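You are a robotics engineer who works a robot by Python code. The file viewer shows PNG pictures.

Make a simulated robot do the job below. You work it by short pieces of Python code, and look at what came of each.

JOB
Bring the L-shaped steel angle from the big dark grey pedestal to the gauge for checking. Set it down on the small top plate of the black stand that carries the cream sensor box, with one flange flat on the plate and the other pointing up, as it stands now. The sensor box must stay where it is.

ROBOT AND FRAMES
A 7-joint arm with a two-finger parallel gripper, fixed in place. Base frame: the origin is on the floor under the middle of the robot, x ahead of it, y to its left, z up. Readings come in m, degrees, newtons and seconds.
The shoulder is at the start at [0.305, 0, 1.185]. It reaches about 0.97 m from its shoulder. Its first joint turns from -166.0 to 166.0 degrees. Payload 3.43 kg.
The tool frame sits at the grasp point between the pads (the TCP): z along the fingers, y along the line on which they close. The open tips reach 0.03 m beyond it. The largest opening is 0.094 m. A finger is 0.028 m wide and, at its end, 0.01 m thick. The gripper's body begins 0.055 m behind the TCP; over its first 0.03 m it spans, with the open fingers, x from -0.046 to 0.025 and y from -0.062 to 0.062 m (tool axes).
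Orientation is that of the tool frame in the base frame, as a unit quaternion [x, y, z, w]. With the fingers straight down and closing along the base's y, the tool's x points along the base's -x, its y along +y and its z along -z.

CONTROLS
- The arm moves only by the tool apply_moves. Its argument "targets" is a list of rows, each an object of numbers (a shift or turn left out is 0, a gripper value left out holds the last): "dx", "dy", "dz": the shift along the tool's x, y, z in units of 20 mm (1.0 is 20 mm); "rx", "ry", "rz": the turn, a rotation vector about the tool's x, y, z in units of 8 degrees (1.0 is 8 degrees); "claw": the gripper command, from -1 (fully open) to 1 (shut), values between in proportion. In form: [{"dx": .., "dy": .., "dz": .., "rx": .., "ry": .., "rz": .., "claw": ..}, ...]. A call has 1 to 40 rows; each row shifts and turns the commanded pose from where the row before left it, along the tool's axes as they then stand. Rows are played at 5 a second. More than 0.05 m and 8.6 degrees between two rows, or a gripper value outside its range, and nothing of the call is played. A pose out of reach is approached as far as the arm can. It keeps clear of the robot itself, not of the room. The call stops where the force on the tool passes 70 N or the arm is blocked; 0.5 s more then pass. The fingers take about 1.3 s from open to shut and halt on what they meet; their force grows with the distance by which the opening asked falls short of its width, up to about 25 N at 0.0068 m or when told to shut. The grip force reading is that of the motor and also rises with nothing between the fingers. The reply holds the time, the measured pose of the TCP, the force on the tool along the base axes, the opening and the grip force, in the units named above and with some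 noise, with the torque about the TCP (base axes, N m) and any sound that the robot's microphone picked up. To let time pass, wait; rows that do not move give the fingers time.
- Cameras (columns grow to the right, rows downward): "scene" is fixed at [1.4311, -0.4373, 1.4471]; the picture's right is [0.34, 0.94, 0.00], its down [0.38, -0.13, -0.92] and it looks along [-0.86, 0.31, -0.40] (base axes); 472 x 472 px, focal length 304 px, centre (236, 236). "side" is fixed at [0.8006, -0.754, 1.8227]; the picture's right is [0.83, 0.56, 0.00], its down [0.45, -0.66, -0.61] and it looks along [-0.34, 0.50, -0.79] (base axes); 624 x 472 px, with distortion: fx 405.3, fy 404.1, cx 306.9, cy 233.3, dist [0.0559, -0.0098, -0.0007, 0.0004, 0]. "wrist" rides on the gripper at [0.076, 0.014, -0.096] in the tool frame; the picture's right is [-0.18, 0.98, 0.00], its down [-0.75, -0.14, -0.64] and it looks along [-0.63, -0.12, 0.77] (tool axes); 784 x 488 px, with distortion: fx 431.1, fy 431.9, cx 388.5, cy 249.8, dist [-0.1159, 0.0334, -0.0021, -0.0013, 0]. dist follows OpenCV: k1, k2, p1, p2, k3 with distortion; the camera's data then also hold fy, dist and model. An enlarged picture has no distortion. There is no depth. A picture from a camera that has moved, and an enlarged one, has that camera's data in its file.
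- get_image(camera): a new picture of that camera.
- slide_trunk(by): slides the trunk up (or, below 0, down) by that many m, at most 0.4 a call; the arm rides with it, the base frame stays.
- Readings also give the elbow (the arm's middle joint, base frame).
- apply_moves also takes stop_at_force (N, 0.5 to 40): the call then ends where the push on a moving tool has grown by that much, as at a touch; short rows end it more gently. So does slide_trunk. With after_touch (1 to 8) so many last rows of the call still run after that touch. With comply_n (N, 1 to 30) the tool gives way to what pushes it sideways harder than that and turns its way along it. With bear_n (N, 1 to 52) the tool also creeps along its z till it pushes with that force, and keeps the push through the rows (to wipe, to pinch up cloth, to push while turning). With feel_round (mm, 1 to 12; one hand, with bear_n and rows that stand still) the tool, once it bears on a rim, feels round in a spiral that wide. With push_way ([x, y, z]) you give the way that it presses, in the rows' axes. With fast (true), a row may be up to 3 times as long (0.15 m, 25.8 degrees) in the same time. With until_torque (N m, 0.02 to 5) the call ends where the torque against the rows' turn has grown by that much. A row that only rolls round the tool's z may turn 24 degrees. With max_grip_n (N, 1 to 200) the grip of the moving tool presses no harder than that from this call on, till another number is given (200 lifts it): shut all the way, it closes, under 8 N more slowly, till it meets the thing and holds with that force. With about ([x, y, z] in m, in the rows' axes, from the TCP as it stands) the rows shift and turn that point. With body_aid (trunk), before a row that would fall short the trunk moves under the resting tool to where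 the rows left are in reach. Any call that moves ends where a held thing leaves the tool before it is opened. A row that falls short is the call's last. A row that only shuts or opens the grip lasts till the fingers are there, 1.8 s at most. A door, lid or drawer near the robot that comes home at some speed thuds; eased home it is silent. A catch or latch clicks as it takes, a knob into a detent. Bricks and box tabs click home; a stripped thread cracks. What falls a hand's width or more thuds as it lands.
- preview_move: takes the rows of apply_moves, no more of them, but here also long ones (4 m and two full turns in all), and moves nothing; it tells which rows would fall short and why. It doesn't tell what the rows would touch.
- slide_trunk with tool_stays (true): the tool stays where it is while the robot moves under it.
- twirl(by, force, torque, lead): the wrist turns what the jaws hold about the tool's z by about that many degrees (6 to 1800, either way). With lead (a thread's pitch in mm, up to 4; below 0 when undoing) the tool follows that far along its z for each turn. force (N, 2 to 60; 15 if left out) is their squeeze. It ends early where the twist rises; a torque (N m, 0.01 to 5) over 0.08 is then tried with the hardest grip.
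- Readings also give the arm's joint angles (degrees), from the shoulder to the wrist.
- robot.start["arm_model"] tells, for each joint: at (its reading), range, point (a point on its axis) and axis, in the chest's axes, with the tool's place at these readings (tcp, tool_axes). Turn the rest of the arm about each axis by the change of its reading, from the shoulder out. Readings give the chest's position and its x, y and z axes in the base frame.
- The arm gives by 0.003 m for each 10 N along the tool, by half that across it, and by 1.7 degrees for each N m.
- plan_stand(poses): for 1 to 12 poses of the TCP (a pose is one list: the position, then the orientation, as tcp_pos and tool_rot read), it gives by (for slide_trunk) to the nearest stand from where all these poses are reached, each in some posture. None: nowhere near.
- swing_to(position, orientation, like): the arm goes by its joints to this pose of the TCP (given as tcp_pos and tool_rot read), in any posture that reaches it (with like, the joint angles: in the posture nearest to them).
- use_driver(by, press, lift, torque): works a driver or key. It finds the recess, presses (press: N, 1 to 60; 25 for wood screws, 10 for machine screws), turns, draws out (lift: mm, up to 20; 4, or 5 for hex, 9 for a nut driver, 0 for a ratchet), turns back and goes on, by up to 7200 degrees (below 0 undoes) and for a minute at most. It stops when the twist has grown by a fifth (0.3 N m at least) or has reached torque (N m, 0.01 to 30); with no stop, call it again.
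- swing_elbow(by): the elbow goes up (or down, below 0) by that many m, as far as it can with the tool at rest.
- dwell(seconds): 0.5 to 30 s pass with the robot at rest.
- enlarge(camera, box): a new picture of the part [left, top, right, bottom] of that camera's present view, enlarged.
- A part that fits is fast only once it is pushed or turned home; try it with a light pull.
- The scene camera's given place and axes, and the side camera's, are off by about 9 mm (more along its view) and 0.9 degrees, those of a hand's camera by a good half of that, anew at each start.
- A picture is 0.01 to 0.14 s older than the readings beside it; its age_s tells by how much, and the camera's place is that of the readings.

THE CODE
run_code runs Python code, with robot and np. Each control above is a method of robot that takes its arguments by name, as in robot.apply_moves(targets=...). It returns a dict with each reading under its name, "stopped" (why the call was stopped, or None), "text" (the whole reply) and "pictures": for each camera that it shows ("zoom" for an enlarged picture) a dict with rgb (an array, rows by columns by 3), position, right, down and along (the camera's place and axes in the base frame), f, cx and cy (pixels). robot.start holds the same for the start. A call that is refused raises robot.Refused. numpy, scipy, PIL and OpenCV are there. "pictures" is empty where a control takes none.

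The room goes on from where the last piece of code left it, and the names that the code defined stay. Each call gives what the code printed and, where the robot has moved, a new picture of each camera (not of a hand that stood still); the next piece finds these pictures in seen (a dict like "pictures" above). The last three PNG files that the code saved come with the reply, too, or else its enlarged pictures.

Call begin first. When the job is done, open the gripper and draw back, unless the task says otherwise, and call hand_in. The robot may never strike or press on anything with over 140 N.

Request:
begin()

```text
The code runs in /workdir/runs/start0.
time_s: 0.0
tcp_pos: [0.3938, -0.3803, 1.1538]
tool_rot: [-0.001, 1.0, 0.001, 0.0]
ft_force: [0.2, -0.2, 0.4]
moment: [-0.02, 0.04, 0.01]
grip_width: 0.0936
gripper_force: 0.1
joint angles: [23.2, 92.2, 62.2, 123.9, -108.3, -111.4, -151.2]
elbow: [0.6601, -0.1918, 1.2199]
trunk travel left (down, up): [-0.3, 0.19]
chest position: [0.3067, -0.0003, 1.1827]
chest axes: [[1.0, 0.0004, -0.0014], [-0.0004, 1.0, 0.0005], [0.0014, -0.0005, 1.0]]
at 0 s; pictures: scene, wrist, side
```

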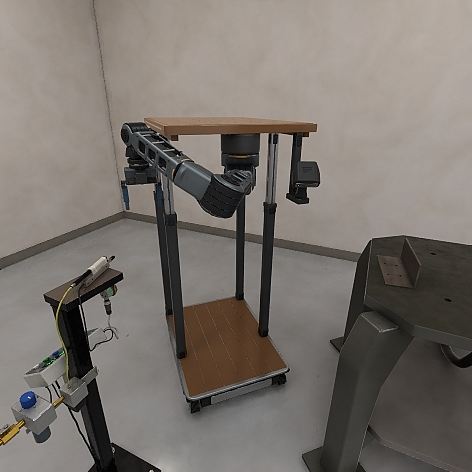

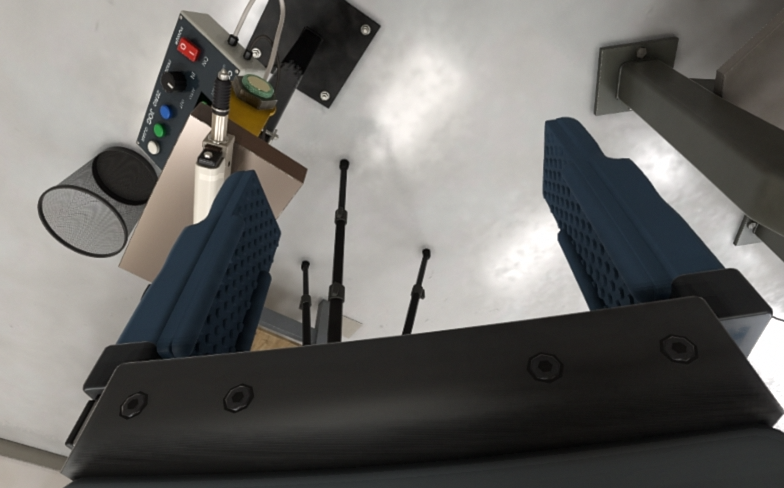

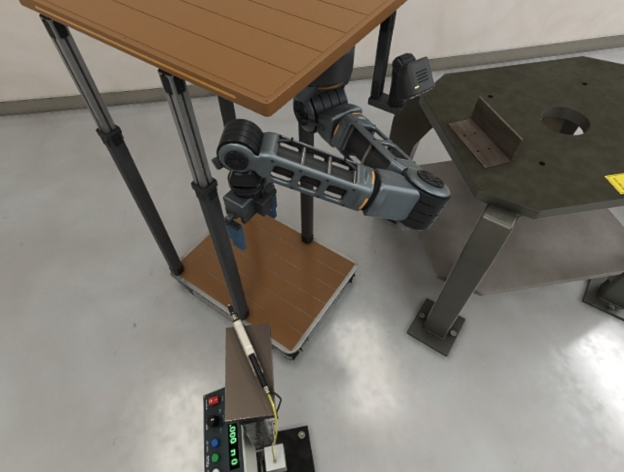

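```python
import numpy as np
from PIL import Image
print(robot.start.keys())
print(robot.start['arm_model'])
for k,v in robot.start['pictures'].items():
    print(k,{a:(b if a!='rgb' else b.shape) for a,b in v.items()})
def zoom(cam,box,name):
    r=robot.enlarge(camera=cam,box=box)
    p=r['pictures']['zoom']
    Image.fromarray(p['rgb']).save(name)
    return p
z1=zoom('side',[430,80,550,180],'z1.png')
z2=zoom('side',[180,290,330,472],'z2.png')
z3=zoom('scene',[20,240,150,370],'z3.png')
print({a:(b if a!='rgb' else b.shape) for a,b in z1.items()})
```

```text
dict_keys(['stopped', 'text', 'time_s', 'tcp_pos', 'tool_rot', 'ft_force', 'moment', 'grip_width', 'gripper_force', 'joint angles', 'elbow', 'trunk travel left (down, up)', 'chest position', 'chest axes', 'pictures', 'arm_model'])
{'at': [23.18, 92.19, 62.21, 123.94, -108.25, -111.45, -151.16], 'range': [[-164.0, 164.0], [-84.0, 124.0], [-147.0, 147.0], [2.0, 147.0], [-164.0, 164.0], [-115.0, 115.0], [-172.0, 172.0]], 'point': [[-0.0018, 0.0007, 0.1013], [-0.0017, 0.0006, 0.0013], [0.1093, -0.0469, 0.0061], [0.3541, -0.1893, 0.0355], [0.2826, -0.2709, 0.0885], [0.0844, -0.38, 0.177], [0.0846, -0.38, 0.107]], 'axis': [[0.0014, -0.0005, -1.0], [-0.3936, -0.9193, -0.0001], [0.9186, -0.3933, 0.0397], [-0.1512, -0.4423, -0.884], [-0.8159, -0.4491, 0.3642], [-0.4827, 0.8758, -0.0014], [0.002, -0.0005, -1.0]], 'slides': [False, False, False, False, False, False, False], 'tcp': [0.0848, -0.3801, -0.028], 'tool_axes': [[-1.0, -0.0004, -0.002], [-0.0004, 1.0, -0.0005], [0.002, -0.0005, -1.0]]}
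scene {'position': array([ 1.4311, -0.4373,  1.4471]), 'right': array([0.3352, 0.9421, 0.    ]), 'down': array([ 0.379 , -0.1349, -0.9155]), 'along': array([-0.8625,  0.3069, -0.4023]), 'f': 303.7, 'cx': 236.0, 'cy': 236.0, 'age_s': 0.104, 'rgb': (472, 472, 3)}
wrist {'position': array([ 0.316 , -0.3669,  1.2486]), 'right': array([0.1844, 0.9829, 0.0012]), 'down': array([ 0.7535, -0.1421,  0.6419]), 'along': array([ 0.6311, -0.1175, -0.7668]), 'f': 431.1, 'cx': 388.5, 'cy': 249.8, 'fy': 431.9, 'dist': array([-0.1159,  0.0334, -0.0021, -0.0013,  0.    ]), 'model': 'radial', 'age_s': 0.105, 'rgb': (488, 784, 3)}
side {'position': array([ 0.8006, -0.754 ,  1.8227]), 'right': array([0.8267, 0.5626, 0.    ]), 'down': array([ 0.4468, -0.6565, -0.6078]), 'along': array([-0.3419,  0.5024, -0.7941]), 'f': 405.3, 'cx': 306.9, 'cy': 233.3, 'fy': 404.1, 'dist': array([ 0.0559, -0.0098, -0.0007,  0.0004,  0.    ]), 'model': 'radial', 'age_s': 0.079, 'rgb': (472, 624, 3)}
{'position': array([ 0.8006, -0.754 ,  1.8227]), 'right': array([0.8267, 0.5626, 0.    ]), 'down': array([ 0.4468, -0.6565, -0.6078]), 'along': array([-0.3419,  0.5024, -0.7941]), 'f': 1922.8, 'cx': -541.8, 'cy': 719.6, 'age_s': 0.079, 'rgb': (471, 624, 3)}
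at 0 s; pictures: z1.png, z2.png, z3.png
```

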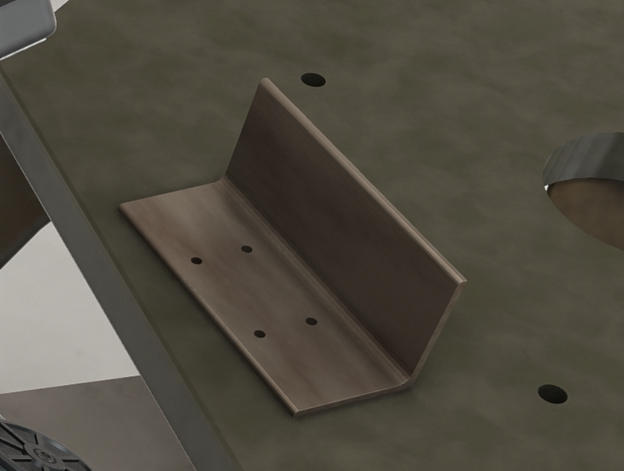

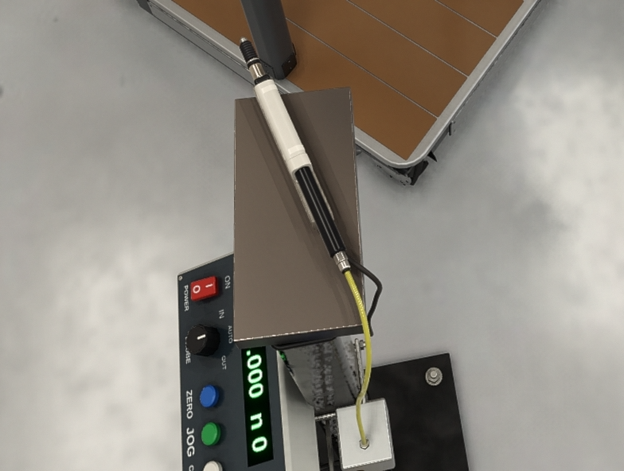

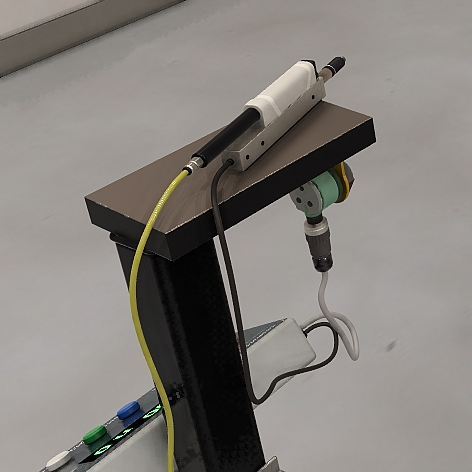

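```python
import cv2
from scipy.spatial.transform import Rotation as Rot
np.set_printoptions(precision=4,suppress=True,linewidth=150)
def ray(p,uv):
    u,v=uv
    if 'dist' in p and p.get('dist') is not None:
        K=np.array([[p['f'],0,p['cx']],[0,p.get('fy',p['f']),p['cy']],[0,0,1.]])
        x,y=cv2.undistortPointsIter(np.array([[[u,v]]],float),K,np.array(p['dist'],float),None,None,(3,50,1e-9))[0,0]
    else:
        x=(u-p['cx'])/p['f'];y=(v-p['cy'])/p.get('fy',p['f'])
    d=x*np.array(p['right'])+y*np.array(p['down'])+np.array(p['along'])
    return np.array(p['position']),d/np.linalg.norm(d)
def proj(p,X):
    X=np.atleast_2d(X)-np.array(p['position'])
    c=np.stack([X@p['right'],X@p['down'],X@p['along']],1)
    K=np.array([[p['f'],0,p['cx']],[0,p.get('fy',p['f']),p['cy']],[0,0,1.]])
    d=np.array(p['dist'],float) if p.get('dist') is not None else np.zeros(5)
    return cv2.projectPoints(c,np.zeros(3),np.zeros(3),K,d)[0][:,0]
def tri(*obs):
    A=np.zeros((3,3));b=np.zeros(3);rs=[]
    for p,uv in obs:
        o,d=ray(p,uv);M=np.eye(3)-np.outer(d,d);A+=M;b+=M@o;rs.append((o,M))
    X=np.linalg.solve(A,b)
    return X,[round(float(np.linalg.norm(M@(X-o))),4) for o,M in rs]
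def onz(p,uv,z):
    o,d=ray(p,uv);return o+d*(z-o[2])/d[2]
print(tri((z2,(234,340)),(z3,(85,197))))
print(tri((z2,(362,327)),(z3,(164,235))))
print(tri((z2,(350,88)),(z3,(373,118))))
print('tip',tri((z2,(243,39)),(z3,(343,60))))
z4=zoom('scene',[360,220,450,310],'z4.png')
z5=zoom('wrist',[100,0,400,300],'z5.png')
```

```text
(array([ 0.5617, -0.6959,  0.9522]), [0.0154, 0.0154])
(array([ 0.6352, -0.6325,  0.9508]), [0.0139, 0.0139])
(array([ 0.5084, -0.4834,  0.953 ]), [0.0147, 0.0147])
tip (array([ 0.4073, -0.5058,  0.9663]), [0.0166, 0.0166])
at 0 s; pictures: z4.png, z5.png
```

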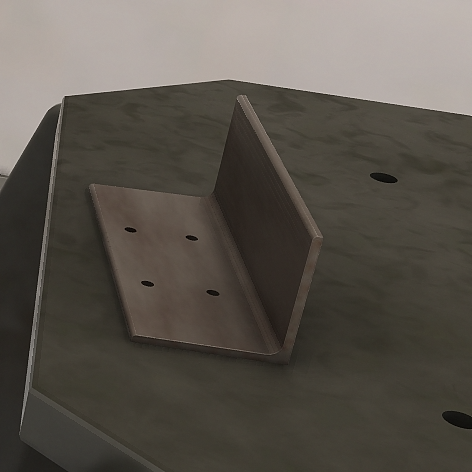

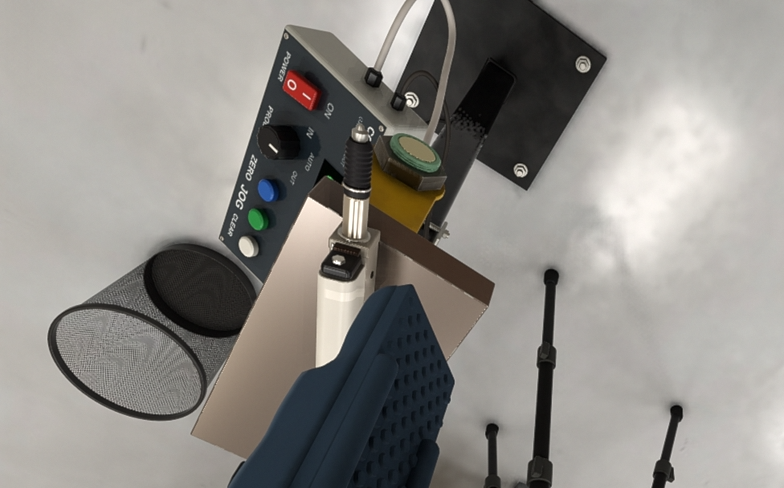

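```python
pairs={'flat far tip':((119,207),(90,186)),'flat near tip':((297,414),(131,337)),'top far':((265,79),(241,96)),'top near':((464,282),(319,237)),'heel near':((411,386),(288,362)),
'h1':((196,261),(131,230)),'h2':((246,249),(191,238)),'h3':((260,334),(147,284)),'h4':((311,321),(213,293)),'ph1':((313,79),(384,177)),'ph2':((553,394),(460,419))}
for k,(a,b) in pairs.items(): print(k,tri((z1,a),(z4,b)))
print('plate')
print(tri((z2,(236,99)),(z5,(311,193))))
print(tri((z2,(350,88)),(z5,(490,303))),tri((z3,(373,118)),(z5,(490,303))))
print(tri((z2,(234,340)),(z5,(192,434))),tri((z3,(85,197)),(z5,(192,434))))
print('tip',tri((z2,(243,39)),(z5,(360,128))),tri((z3,(343,60)),(z5,(360,128))))
```

```text
flat far tip (array([0.5317, 0.5473, 0.8538]), [0.0199, 0.0199])
flat near tip (array([0.7276, 0.4002, 0.8552]), [0.0177, 0.0177])
top far (array([0.589 , 0.6216, 0.949 ]), [0.0202, 0.0202])
top near (array([0.7835, 0.4785, 0.9483]), [0.0167, 0.0167])
heel near (array([0.7852, 0.4799, 0.8522]), [0.0169, 0.0169])
h1 (array([0.6061, 0.5177, 0.8557]), [0.0189, 0.0189])
h2 (array([0.6325, 0.5511, 0.8565]), [0.0193, 0.0193])
h3 (array([0.6759, 0.465 , 0.8562]), [0.0184, 0.0184])
h4 (array([0.7019, 0.5006, 0.8561]), [0.0183, 0.0183])
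ph1 (array([0.5989, 0.7966, 0.8533]), [0.0216, 0.0216])
ph2 (array([0.872 , 0.5288, 0.8524]), [0.0169, 0.0169])
plate
(array([ 0.4151, -0.5323,  0.9369]), [0.006, 0.006])
(array([ 0.4922, -0.4668,  0.9328]), [0.006, 0.006]) (array([ 0.4901, -0.4856,  0.9312]), [0.0129, 0.0129])
(array([ 0.5468, -0.6838,  0.9369]), [0.005, 0.005]) (array([ 0.5508, -0.7079,  0.9318]), [0.0105, 0.0105])
tip (array([ 0.388 , -0.4889,  0.952 ]), [0.0066, 0.0066]) (array([ 0.3855, -0.5113,  0.9421]), [0.0123, 0.0123])
at 0 s; pictures: none, as the robot has not moved
```

```python
S={'last':robot.start}
def pose(r=None):
    r=r or S['last']
    return np.array(r['tcp_pos'],float),Rot.from_quat(r['tool_rot'])
def Rdown(yaw):
    # fingers down; yaw 0: tool x = -X, y=+Y
    return Rot.from_euler('z',yaw,degrees=True)*Rot.from_quat([0,1,0,0])
def mkrows(p0,R0,p1,R1,step=0.03,rstep=6,n=None,smooth=False):
    p1=np.array(p1,float)
    rv=(R0.inv()*R1).as_rotvec()
    if n is None:
        n=int(max(1,np.ceil(np.linalg.norm(p1-p0)/step),np.ceil(np.degrees(np.linalg.norm(rv))/rstep)))
    rows=[];pp=p0;Rp=R0
    for i in range(1,n+1):
        s=i/n
        if smooth: s=0.5-0.5*np.cos(np.pi*s)
        p=p0+(p1-p0)*s;R=R0*Rot.from_rotvec(rv*s)
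        d=Rp.inv().apply(p-pp)/0.02;w=np.degrees((Rp.inv()*R).as_rotvec())/8
        rows.append(dict(dx=float(d[0]),dy=float(d[1]),dz=float(d[2]),rx=float(w[0]),ry=float(w[1]),rz=float(w[2])))
        pp=p;Rp=R
    return rows
def show(r):
    p,R=pose(r)
    print('t',r['time_s'],'pos',p,'rot(vs down)',(R*Rdown(0).inv()).as_euler('xyz',degrees=True).round(1),'F',r['ft_force'],'M',r['moment'],'w',r['grip_width'],'gf',r['gripper_force'],'stop',r['stopped'])
    print('   q',r['joint angles'],'elbow',r['elbow'],'trunk',r['trunk travel left (down, up)'])
def run(rows,**kw):
    r=None
    for i in range(0,len(rows),40):
        r=robot.apply_moves(targets=rows[i:i+40],**kw);S['last']=r
        if r['stopped']: break
    show(r);return r
def goto(p1,R1=None,step=0.03,rstep=6,n=None,smooth=False,**kw):
    p0,R0=pose()
    if R1 is None:R1=R0
    return run(mkrows(p0,R0,p1,R1,step,rstep,n,smooth),**kw)
def prev(p1,R1):
    p0,R0=pose()
    r=robot.preview_move(targets=mkrows(p0,R0,p1,R1,0.05,8)[:40]);print(r['text']);return r
def snap(cam,name=None):
    p=robot.get_image(camera=cam)['pictures'][cam]
    if name: Image.fromarray(p['rgb']).save(name)
    return p
prev([0.45,-0.56,1.154],Rdown(0))
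prev([0.47,-0.52,1.154],Rdown(-45))
```

```text
every row is in reach
every row is in reach
at 0 s; pictures: scene, wrist, side
```

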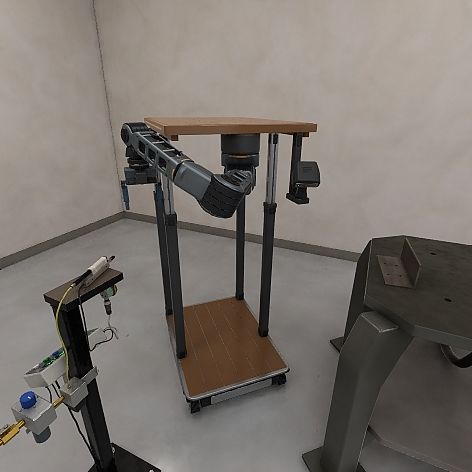

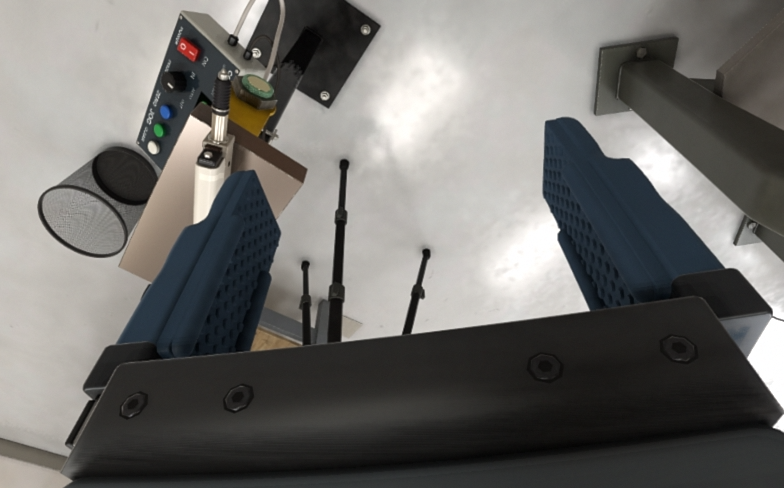

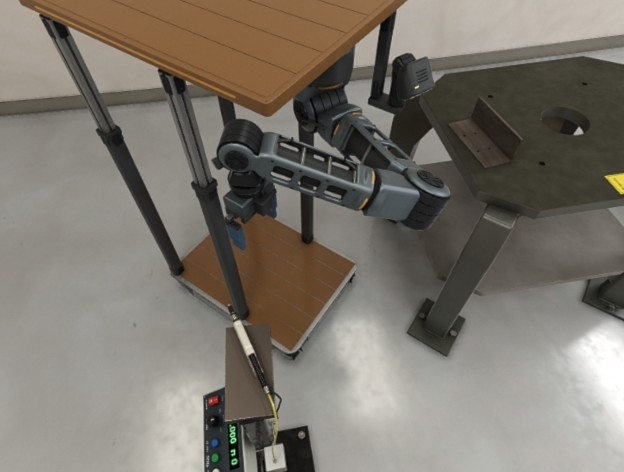

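```python
r=goto([0.47,-0.56,1.154],Rdown(0))
robot.dwell(seconds=0.5)
wA=snap('wrist')
zA=zoom('wrist',[200,0,600,330],'zA.png')
```

```text
t 2.5 pos [ 0.469  -0.5595  1.1556] rot(vs down) [0.2 0.1 0.2] F [1.0, -0.2, -0.1] M [-0.02, 0.02, -0.02] w 0.0936 gf 0.0 stop None
   q [32.3, 103.2, 79.0, 86.3, -102.7, -101.5, -121.2] elbow [0.6173, -0.2432, 1.2815] trunk [-0.3, 0.19]
at 3 s; pictures: scene, wrist, side, zA.png
```

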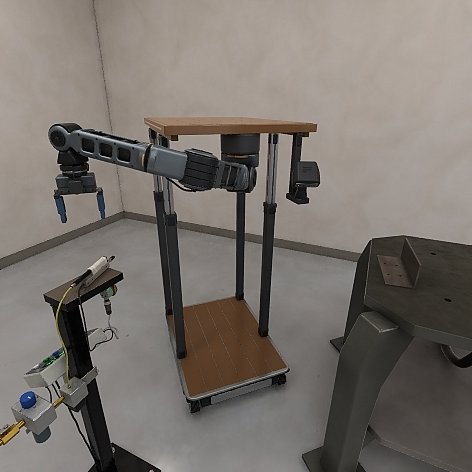

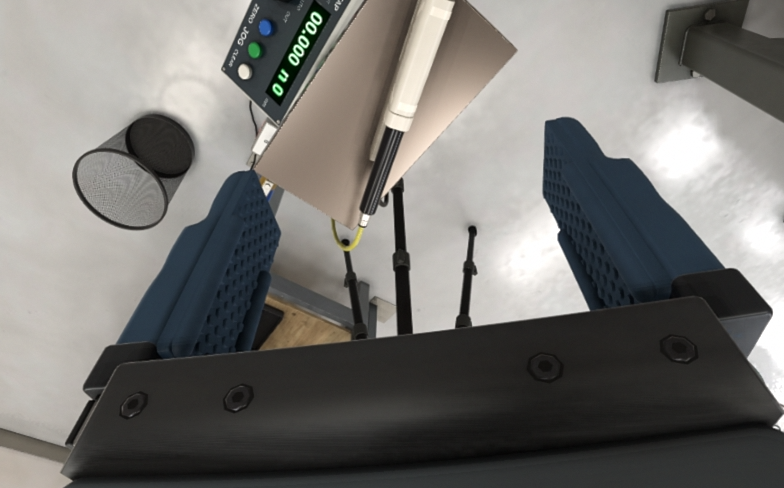

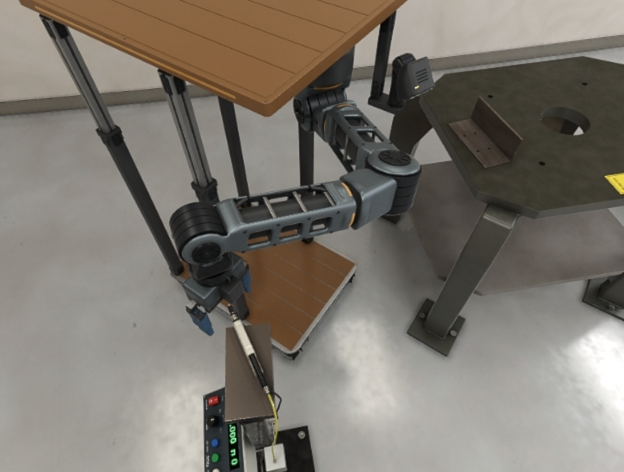

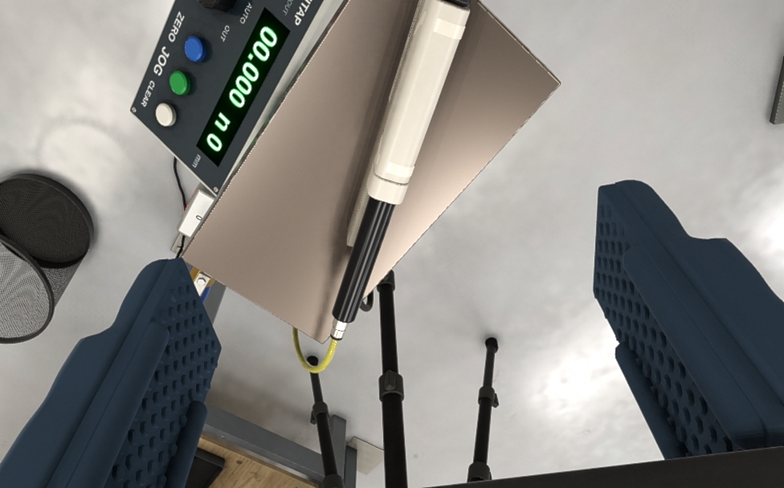

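```python
r=goto([0.41,-0.56,1.154],Rdown(0))
robot.dwell(seconds=0.5)
zB=zoom('wrist',[200,0,600,330],'zB.png')
r=goto([0.48,-0.50,1.154],Rdown(-50))
robot.dwell(seconds=0.5)
zC=zoom('wrist',[200,0,600,330],'zC.png')
```

```text
t 3.9 pos [ 0.4073 -0.5593  1.1547] rot(vs down) [-0.5 -0.1 -0.5] F [0.3, -0.1, 0.8] M [-0.01, -0.05, -0.02] w 0.0936 gf 0.1 stop None
   q [36.3, 103.5, 79.3, 90.3, -103.2, -100.0, -128.7] elbow [0.5975, -0.2593, 1.29] trunk [-0.3, 0.19]
t 6.5 pos [ 0.4804 -0.4993  1.1541] rot(vs down) [ -0.2   0.2 -50.1] F [0.8, -0.3, 0.5] M [0.0, -0.06, -0.01] w 0.0936 gf 0.0 stop None
   q [23.7, 102.2, 76.4, 98.4, -104.4, -101.2, -75.1] elbow [0.6477, -0.1935, 1.2852] trunk [-0.3, 0.19]
at 7 s; pictures: scene, wrist, side, zB.png, zC.png
```

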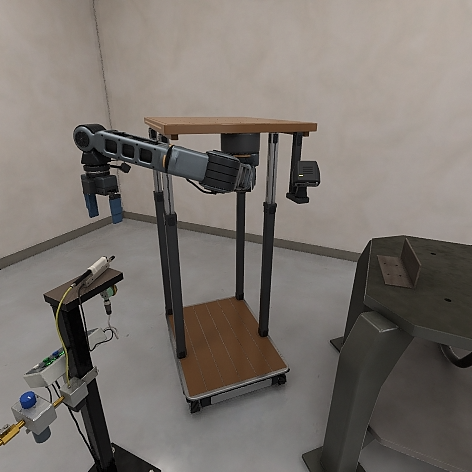

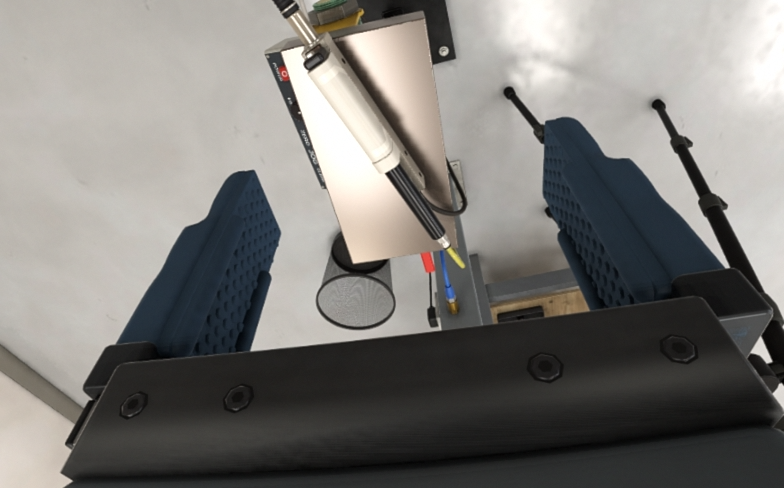

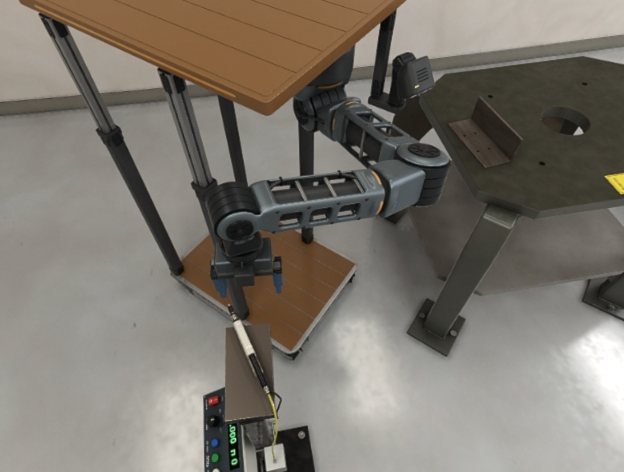

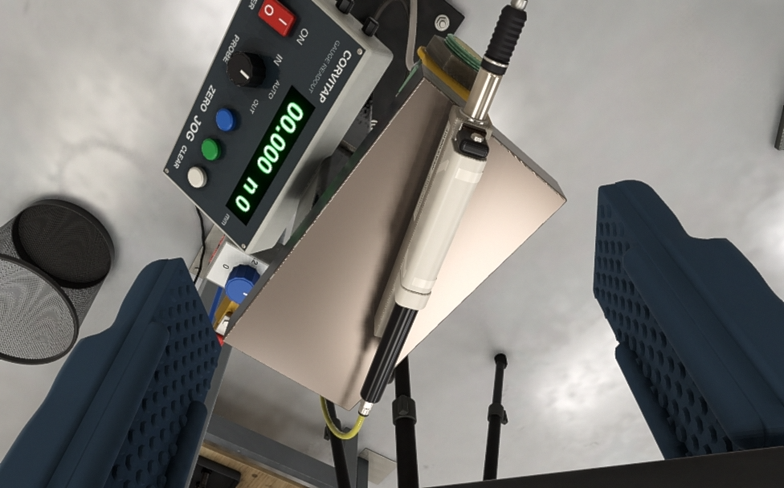

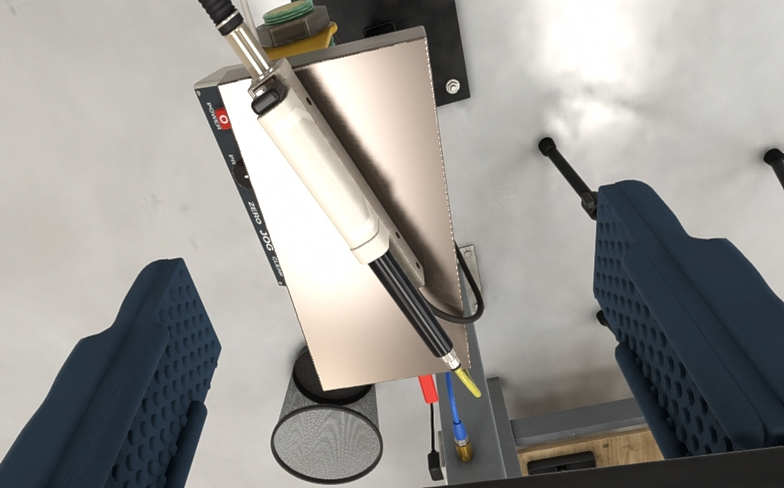

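```python
PA=tri((zB,(423,78)),(zC,(218,85)),(z5,(311,193)))
PB=tri((zA,(561,83)),(zB,(567,200)),(zC,(427,39)),(z5,(490,303)))
PC=tri((zA,(322,343)),(zB,(352,410)),(zC,(470,367)))
PD=tri((zA,(183,258)),(zB,(225,341)),(zC,(324,390)),(z5,(192,434)))
for P in (PA,PB,PC,PD):print(P)
A_,B_,C_,D_=[P[0] for P in (PA,PB,PC,PD)]
print([np.linalg.norm(a-b) for a,b in ((A_,B_),(B_,C_),(C_,D_),(D_,A_))])
print('screw top',tri((zB,(475,137)),(zC,(266,95)),(z5,(340,260))))
print('black rear',tri((zA,(343,320)),(zB,(371,399)),(zC,(446,353))))
print('cream rear',tri((zA,(385,201)),(zB,(411,307)),(zC,(375,258))))
print('body rear bottom left',tri((zA,(347,245)),(zB,(374,336))))
def ortho(p,z,c,half=0.16,n=640,yaw=0):
    g=np.linspace(-half,half,n);U,V=np.meshgrid(g,-g)
    cs,sn=np.cos(np.radians(yaw)),np.sin(np.radians(yaw))
    X=np.stack([c[0]+cs*U-sn*V,c[1]+sn*U+cs*V,np.full_like(U,z)],-1).reshape(-1,3)
    uv=proj(p,X).reshape(n,n,2).astype(np.float32)
    return cv2.remap(p['rgb'],uv[...,0],uv[...,1],cv2.INTER_CUBIC)
c=(A_+B_+C_+D_)/4
Image.fromarray(np.hstack([ortho(zB,c[2],c),ortho(zC,c[2],c)])).save('o.png')
```

```text
(array([ 0.4143, -0.5402,  0.9309]), [0.0013, 0.0017, 0.0014])
(array([ 0.4903, -0.471 ,  0.9344]), [0.0013, 0.0012, 0.0035, 0.0024])
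(array([ 0.6216, -0.6208,  0.9388]), [0.0014, 0.0017, 0.0016])
(array([ 0.547 , -0.6891,  0.9358]), [0.001, 0.0008, 0.0023, 0.0022])
[np.float64(0.10284329681866887), np.float64(0.19921588709849086), np.float64(0.10117866399710748), np.float64(0.19944769992106498)]
screw top (array([ 0.4358, -0.5215,  0.9672]), [0.0022, 0.0027, 0.0018])
black rear (array([ 0.5834, -0.5982,  0.9726]), [0.0009, 0.0011, 0.0019])
cream rear (array([ 0.5157, -0.5626,  0.9779]), [0.001, 0.0007, 0.0016])
body rear bottom left (array([ 0.5427, -0.5878,  0.9614]), [0.0001, 0.0001])
at 7 s; pictures: o.png
```

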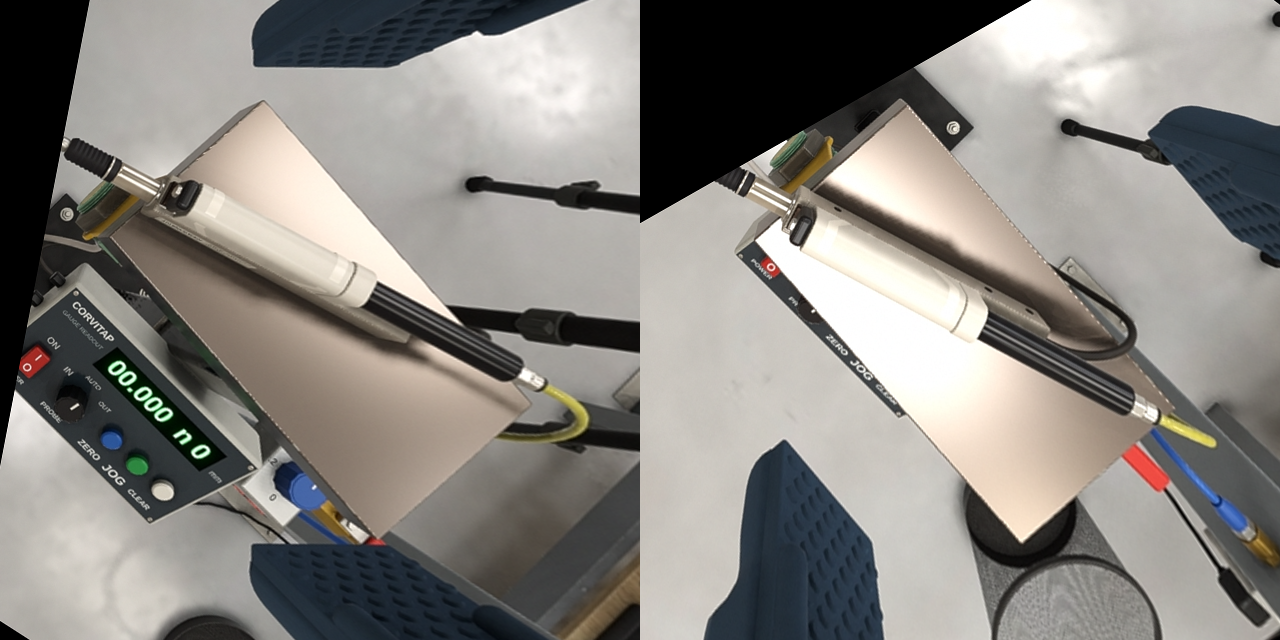

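```python
r=goto([0.43,-0.57,1.10],Rdown(-28))
robot.dwell(seconds=0.5)
zD=zoom('wrist',[200,0,600,330],'zD.png')
r=goto([0.47,-0.655,1.13],Rdown(35))
robot.dwell(seconds=0.5)
zE=zoom('wrist',[200,0,600,330],'zE.png')
```

```text
t 8.2 pos [ 0.4324 -0.5727  1.0995] rot(vs down) [  0.2  -0.1 -27.5] F [0.4, -0.3, 0.4] M [-0.01, 0.0, 0.01] w 0.0936 gf 0.1 stop None
   q [35.5, 100.1, 84.1, 89.1, -100.0, -96.3, -98.0] elbow [0.6055, -0.2614, 1.2618] trunk [-0.3, 0.19]
t 11.3 pos [ 0.4686 -0.6532  1.1296] rot(vs down) [-0.1  0.1 34.7] F [-0.1, 0.4, 0.0] M [-0.01, 0.02, 0.0] w 0.0936 gf 0.0 stop None
   q [45.8, 103.7, 88.1, 63.1, -101.4, -97.6, -144.6] elbow [0.5508, -0.3072, 1.2792] trunk [-0.3, 0.19]
at 12 s; pictures: scene, wrist, side, zD.png, zE.png
```

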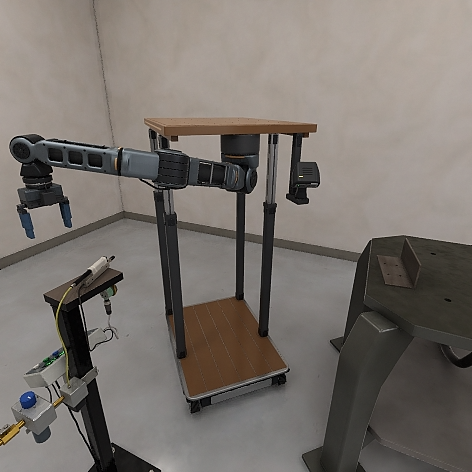

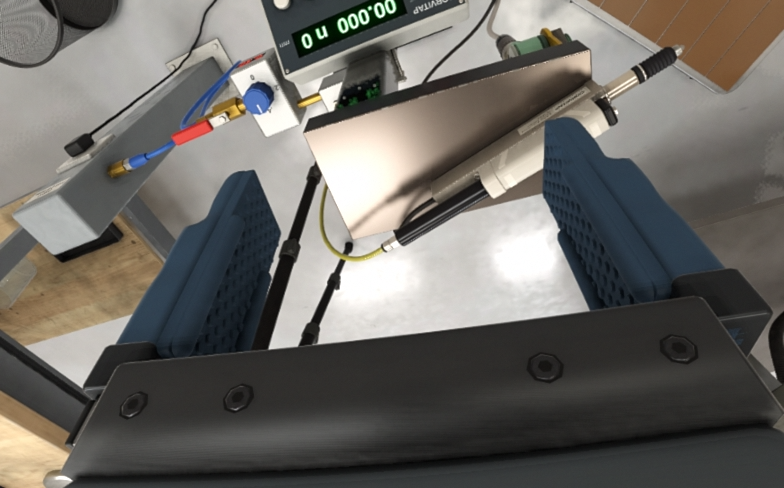

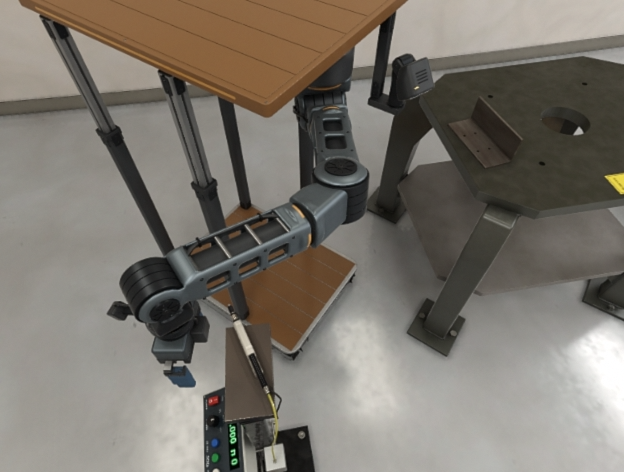

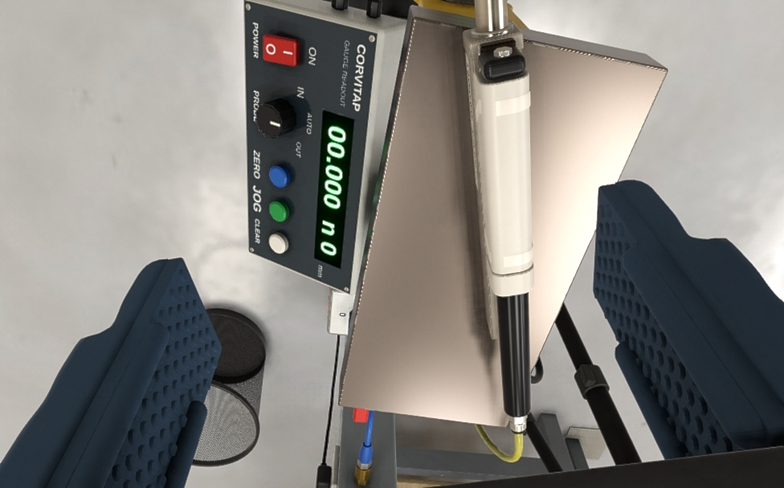

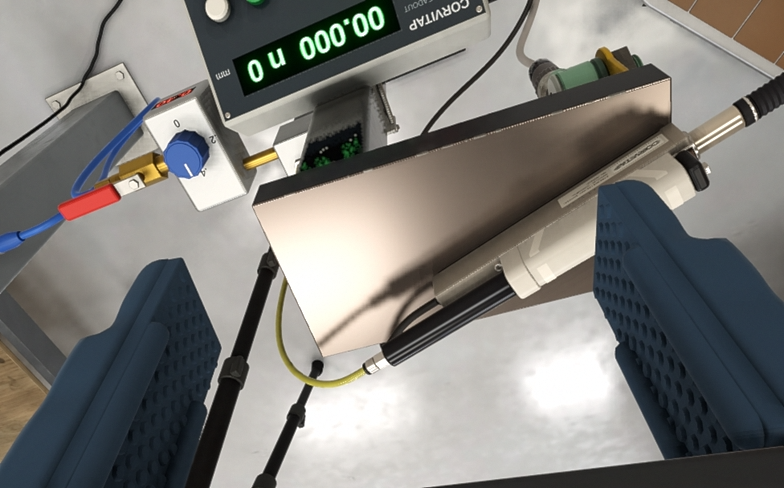

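```python
from scipy.optimize import least_squares
OBS={'A':[(zB,(423,78)),(zC,(218,85)),(z5,(311,193)),(zD,(414,18)),(zE,(670,76))],
'B':[(zA,(561,83)),(zB,(567,200)),(zC,(427,39)),(z5,(490,303)),(zD,(667,69))],
'C':[(zA,(322,343)),(zB,(352,410)),(zC,(470,367)),(zE,(324,356))],
'D':[(zA,(183,258)),(zB,(225,341)),(zC,(324,390)),(z5,(192,434)),(zD,(340,404)),(zE,(253,206))],
'w':[(zA,(166,114)),(zB,(196,178)),(zD,(278,243)),(z5,(247,247))],
'g':[(zA,(180,82)),(zB,(210,150)),(zD,(278,211)),(z5,(257,220))],
'b':[(zA,(195,48)),(zB,(226,119)),(zD,(279,176)),(z5,(267,190))],
's':[(zA,(215,190)),(zD,(346,289)),(zE,(227,115))],
's2':[(zB,(360,51)),(zD,(371,38)),(zE,(479,9)),(z5,(381,129))],
}
def corr(p,x):
    Rc=np.stack([p['right'],p['down'],p['along']],1)
    q=dict(p);q['position']=np.array(p['position'])+Rc@x[:3]
    Rn=Rc@Rot.from_rotvec(x[3:6]).as_matrix()
    q['right'],q['down'],q['along']=Rn.T
    return q
def fit(OBS,level=(('A','B','C','D'),)):
    keys=list(OBS)
    X0=np.array([tri(*OBS[k])[0] for k in keys])
    def res(v):
        x=v[:6];X=v[6:].reshape(-1,3);out=[]
        for k,P in zip(keys,X):
            for p,uv in OBS[k]:
                out+=list((proj(corr(p,x),P)[0]-uv)/2.5)
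        out+=list(x[:3]/0.004)+list(x[3:]/np.radians(0.5))
        for g in level:
            zs=np.array([X[keys.index(k),2] for k in g]);out+=list((zs-zs.mean())/0.0005)
        return np.array(out)
    s=least_squares(res,np.r_[np.zeros(6),X0.ravel()],x_scale=0.01)
    print('cam',s.x[:3],np.degrees(s.x[3:6]),'rms',np.sqrt(np.mean(s.fun**2))*2.5)
    cov=np.linalg.inv(s.jac.T@s.jac);print('sd',np.sqrt(np.diag(cov))[:9])
    return s.x[:6],dict(zip(keys,s.x[6:].reshape(-1,3)))
hx,PT=fit(OBS)
for k in PT:print(k,PT[k])
zp=np.mean([PT[k][2] for k in 'ABCD'])
cE=corr(zE,hx);cD=corr(zD,hx);cB=corr(zB,hx);cC=corr(zC,hx);cA=corr(zA,hx)
print('sensor base edge',onz(cE,(433,275),zp),onz(cE,(659,130),zp),onz(cE,(560,192),zp))
print('black rear',tri((cA,(343,320)),(cB,(371,399)),(cC,(446,353)),(cD,(516,415)),(cE,(388,355))))
print('hose start',tri((cB,(364,414)),(cC,(456,369)),(cD,(519,432)),(cE,(365,370))))
c=np.mean([PT[k] for k in 'ABCD'],0)
Image.fromarray(np.hstack([ortho(cD,zp,c,yaw=-28),ortho(cE,zp,c,yaw=-28)])).save('o.png')
print(c)
```

```text
cam [-0.0045  0.0006  0.0005] [ 0.1569 -0.0791 -0.4029] rms 0.8930616899652294
sd [0.0017 0.0029 0.0033 0.0046 0.0039 0.0032 0.0009 0.0008 0.0043]
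A [ 0.4111 -0.544   0.936 ]
B [ 0.4873 -0.4759  0.936 ]
C [ 0.6205 -0.6257  0.9361]
D [ 0.5453 -0.6936  0.9361]
w [ 0.5285 -0.7718  0.6746]
g [ 0.5053 -0.749   0.6735]
b [ 0.4815 -0.7255  0.6729]
s [ 0.5933 -0.7399  0.7068]
s2 [ 0.4415 -0.5893  0.707 ]
sensor base edge [ 0.5425 -0.5918  0.9361] [ 0.4306 -0.5325  0.9361] [ 0.4745 -0.5566  0.9361]
black rear (array([ 0.58  , -0.6028,  0.973 ]), [0.0007, 0.0009, 0.0013, 0.0023, 0.0024])
hose start (array([ 0.593 , -0.6094,  0.9723]), [0.0004, 0.0006, 0.0012, 0.0008])
[ 0.516  -0.5848  0.9361]
at 12 s; pictures: o.png
```

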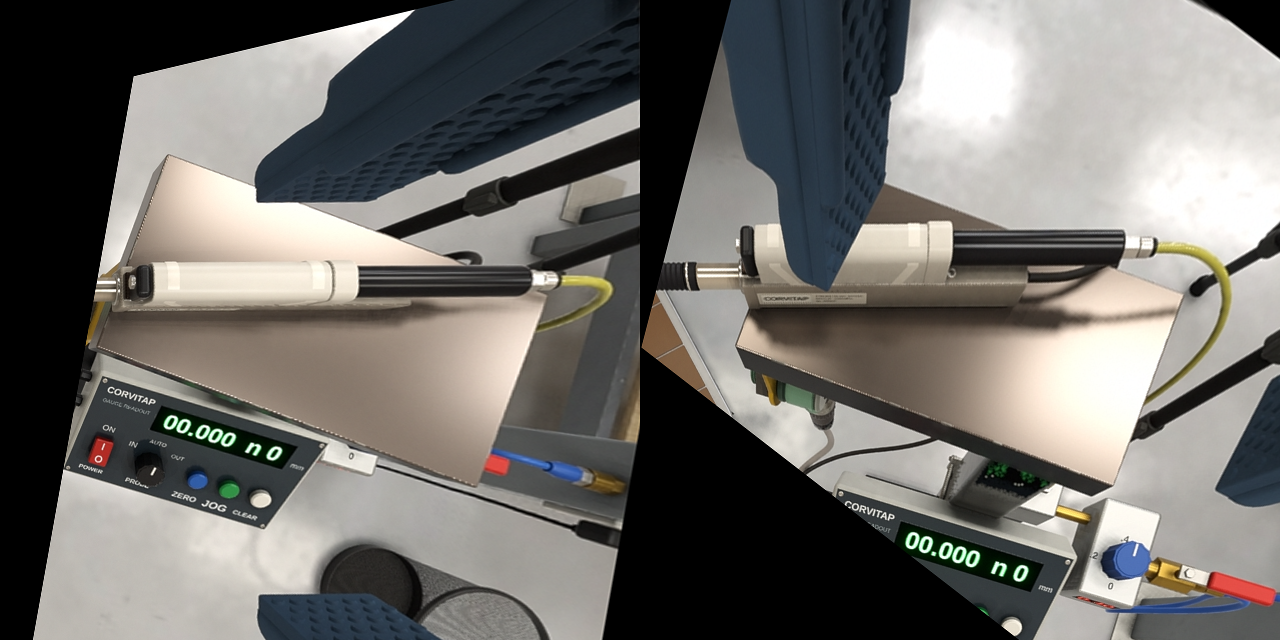

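```python
eu=np.array([np.cos(np.radians(-28)),np.sin(np.radians(-28)),0]);ev=np.array([-eu[1],eu[0],0])
cP=c.copy()
def uvw(X): d=np.array(X)-cP; return np.array([d@eu,d@ev,d[2]])
def yellow(p):
    h=cv2.cvtColor(p['rgb'],cv2.COLOR_RGB2HSV)
    m=(h[...,0]>22)&(h[...,0]<38)&(h[...,1]>90)&(h[...,2]>80)
    return cv2.distanceTransform((~m).astype(np.uint8),cv2.DIST_L2,3)
views=[cA,cB,cC,cD];dts=[yellow(p) for p in views]
for uv in [(360,373),(345,381),(332,384),(320,385),(308,381),(298,374),(289,363),(283,350),(279,320),(283,290)]:
    o,d=ray(cE,uv);ts=np.linspace(0.25,0.6,351);X=o+ts[:,None]*d
    cost=0
    for p,dt in zip(views,dts):
        q=proj(p,X).round().astype(int);q[:,0]=q[:,0].clip(0,783);q[:,1]=q[:,1].clip(0,487)
        cost=cost+np.minimum(dt[q[:,1],q[:,0]],15)
    i=np.where(cost<=cost.min()+0.5)[0];print(uv,uvw(X[int(i.mean())]),round(float(cost.min()),1),len(i))
for k in 'ABCD':print(k,uvw(PT[k]))
prev([0.72,-0.3,1.13],Rdown(-30))
```

```text
(360, 373) [0.0822 0.0134 0.0366] 0.0 2
(345, 381) [0.094  0.0147 0.0336] 0.0 5
(332, 384) [0.1035 0.0144 0.0298] 0.0 7
(320, 385) [0.1123 0.0135 0.0254] 0.0 6
(308, 381) [0.1207 0.0116 0.0177] 0.0 5
(298, 374) [0.1266 0.0081 0.0103] 0.0 2
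(289, 363) [ 0.1319  0.0041 -0.0003] 0.0 2
(283, 350) [ 0.1352  0.0001 -0.0118] 1.0 2
(279, 320) [ 0.1376 -0.0062 -0.0396] 19.1 2
(283, 290) [ 0.1339 -0.0112 -0.0667] 60.0 351
A [-0.1119 -0.0132 -0.    ]
B [-0.0765  0.0826 -0.    ]
C [0.1115 0.0129 0.    ]
D [ 0.0769 -0.0823  0.0001]
every row is in reach
at 12 s; pictures: scene, wrist, side
```

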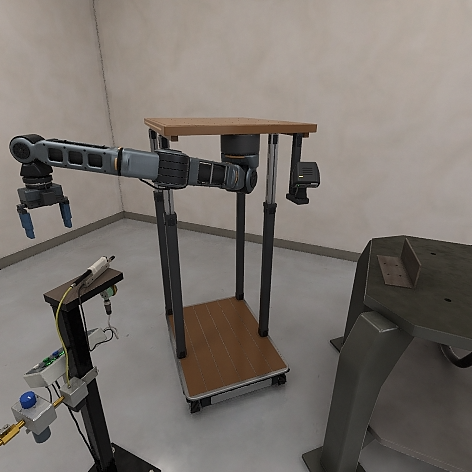

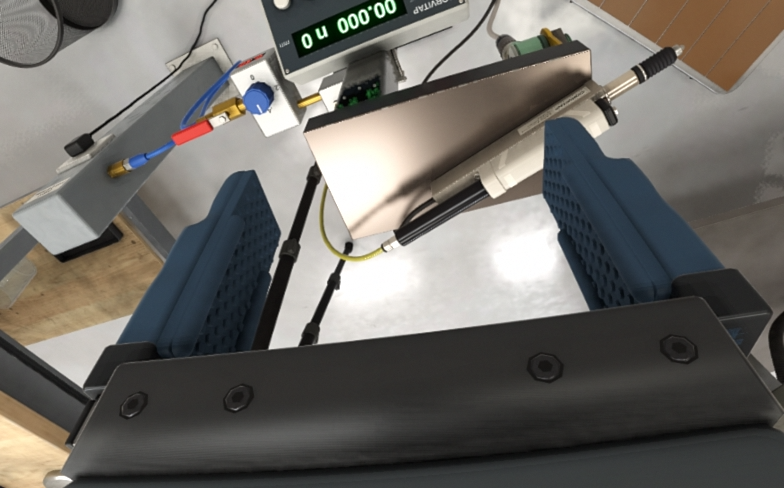

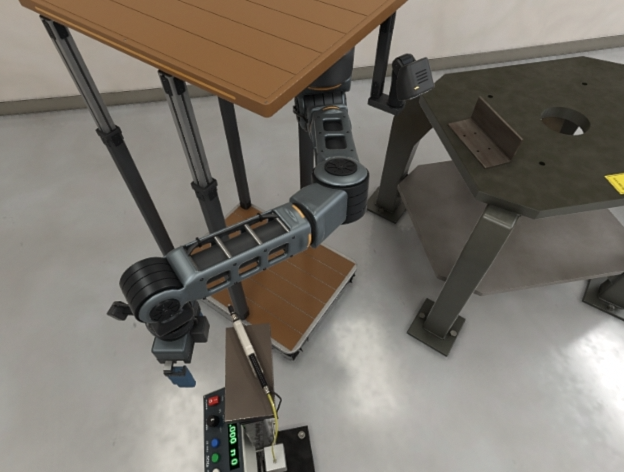

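```python
st=robot.start['pictures']
print('device',tri((st['scene'],(308,173)),(st['side'],(412,77))))
def path(wps,step=0.03,rstep=6):
    p0,R0=pose();rows=[]
    for p1,R1 in wps:
        rows+=mkrows(p0,R0,p1,R1,step,rstep);p0=np.array(p1,float);R0=R1
    return rows
W=[([0.70,-0.45,1.13],Rdown(-10)),([0.85,-0.15,1.13],Rdown(-30)),([0.85,0.15,1.13],Rdown(-36)),([0.72,0.42,1.13],Rdown(-36)),([0.60,0.58,1.10],Rdown(-36))]
rows=path(W,0.1,20)
r=robot.preview_move(targets=rows);print(r['text']);print(r.keys())
rows=path(W[:4]+[([0.686,0.55,1.1],Rdown(-36)),([0.686,0.55,0.92],Rdown(-36))],0.1,20)
r=robot.preview_move(targets=rows);print(r['text'])
```

```text
device (array([0.4818, 0.1852, 1.2217]), [0.0111, 0.0111])
would fall short: row 9, 10, 11, 12, 13, 14, 15, 16, 17 (row 9: the arm would meet the robot's body; short by 0.033 m and 1.0 degrees; the last pose is in reach with the trunk moved by 0.05 m; with body_aid the robot looks for a place from which the rows are in reach)
dict_keys(['stopped', 'text', 'would fall short', 'pictures'])
would fall short: row 9, 10, 11, 12, 13, 14, 15, 16, 17, 18 (row 9: the arm would meet the robot's body; short by 0.033 m and 1.0 degrees; another posture of the arm reaches the last pose; with body_aid the robot looks for a place from which the rows are in reach)
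at 12 s; pictures: scene, wrist, side
```

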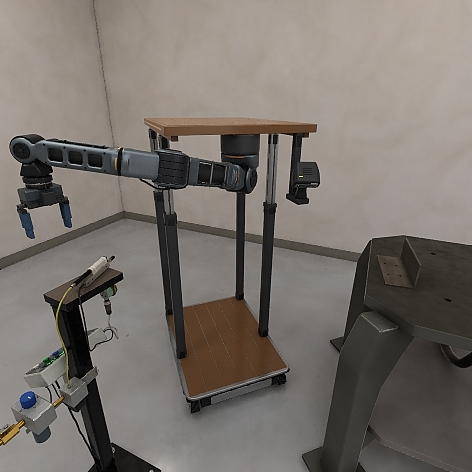

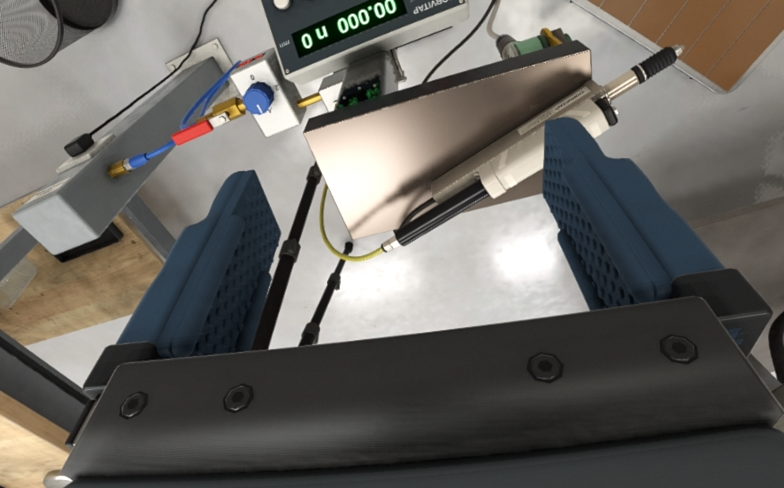

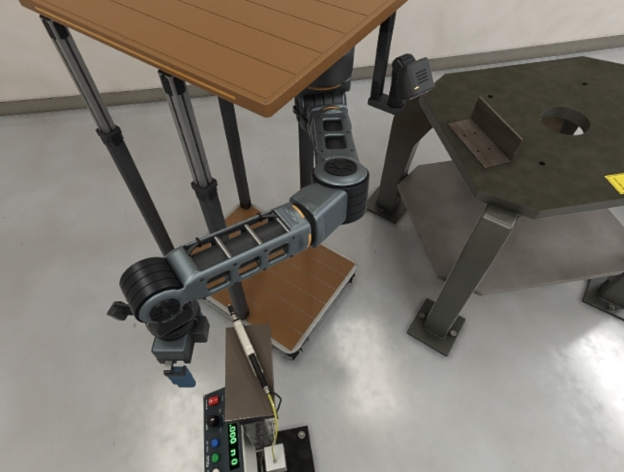

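```python
am=robot.start['arm_model']
print('post FR',tri((st['scene'],(172,220)),(st['side'],(205,193))))
print('device bottom',tri((st['scene'],(297,200)),(st['side'],(385,104))))
def P7(p,R): return list(map(float,p))+list(map(float,R.as_quat()))
poses=[P7([0.686,0.55,0.92],Rdown(-36)),P7([0.686,0.55,1.05],Rdown(-36)),P7([0.85,0.15,1.05],Rdown(-36)),P7([0.55,-0.61,1.1],Rdown(-28)),P7([0.55,-0.61,1.0],Rdown(-28))]
print(robot.plan_stand(poses=poses)['text'])
def fk(q,chest):
    pts=np.array(am['point']);ax=np.array(am['axis']);R=Rot.identity();t=np.zeros(3);out=[]
    for i in range(7):
        out.append(R.apply(pts[i])+t)
        Ri=Rot.from_rotvec(ax[i]/np.linalg.norm(ax[i])*np.radians(q[i]-am['at'][i]))
        t=R.apply(pts[i]-Ri.apply(pts[i]))+t;R=R*Ri
    return R.apply(am['tcp'])+t+chest,R*Rot.from_matrix(np.array(am['tool_axes']).T),np.array(out)+chest
r=S['last'];f=fk(r['joint angles'],np.array(r['chest position']));print(f[0],r['tcp_pos'],f[1].as_quat(),r['tool_rot']);print(f[2])
zs=zoom('scene',[200,110,340,250],'zs.png')
zs2=zoom('side',[280,20,460,160],'zs2.png')
```

```text
post FR (array([ 0.1133, -0.2683,  0.9646]), [0.0116, 0.0116])
device bottom (array([0.4179, 0.1922, 1.1059]), [0.0175, 0.0175])
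by: 0.1
[ 0.4658 -0.6536  1.1326] [0.4686, -0.6532, 1.1296] [-0.2982  0.9545 -0.0022 -0.0002] [-0.298, 0.955, -0.001, -0.001]
[[ 0.3053 -0.0004  1.2842]
 [ 0.3054 -0.0005  1.1842]
 [ 0.3872 -0.0846  1.213 ]
 [ 0.5499 -0.308   1.2814]
 [ 0.5476 -0.4265  1.3046]
 [ 0.4656 -0.6528  1.3376]
 [ 0.4657 -0.653   1.2676]]
at 12 s; pictures: scene, wrist, side, zs.png, zs2.png
```

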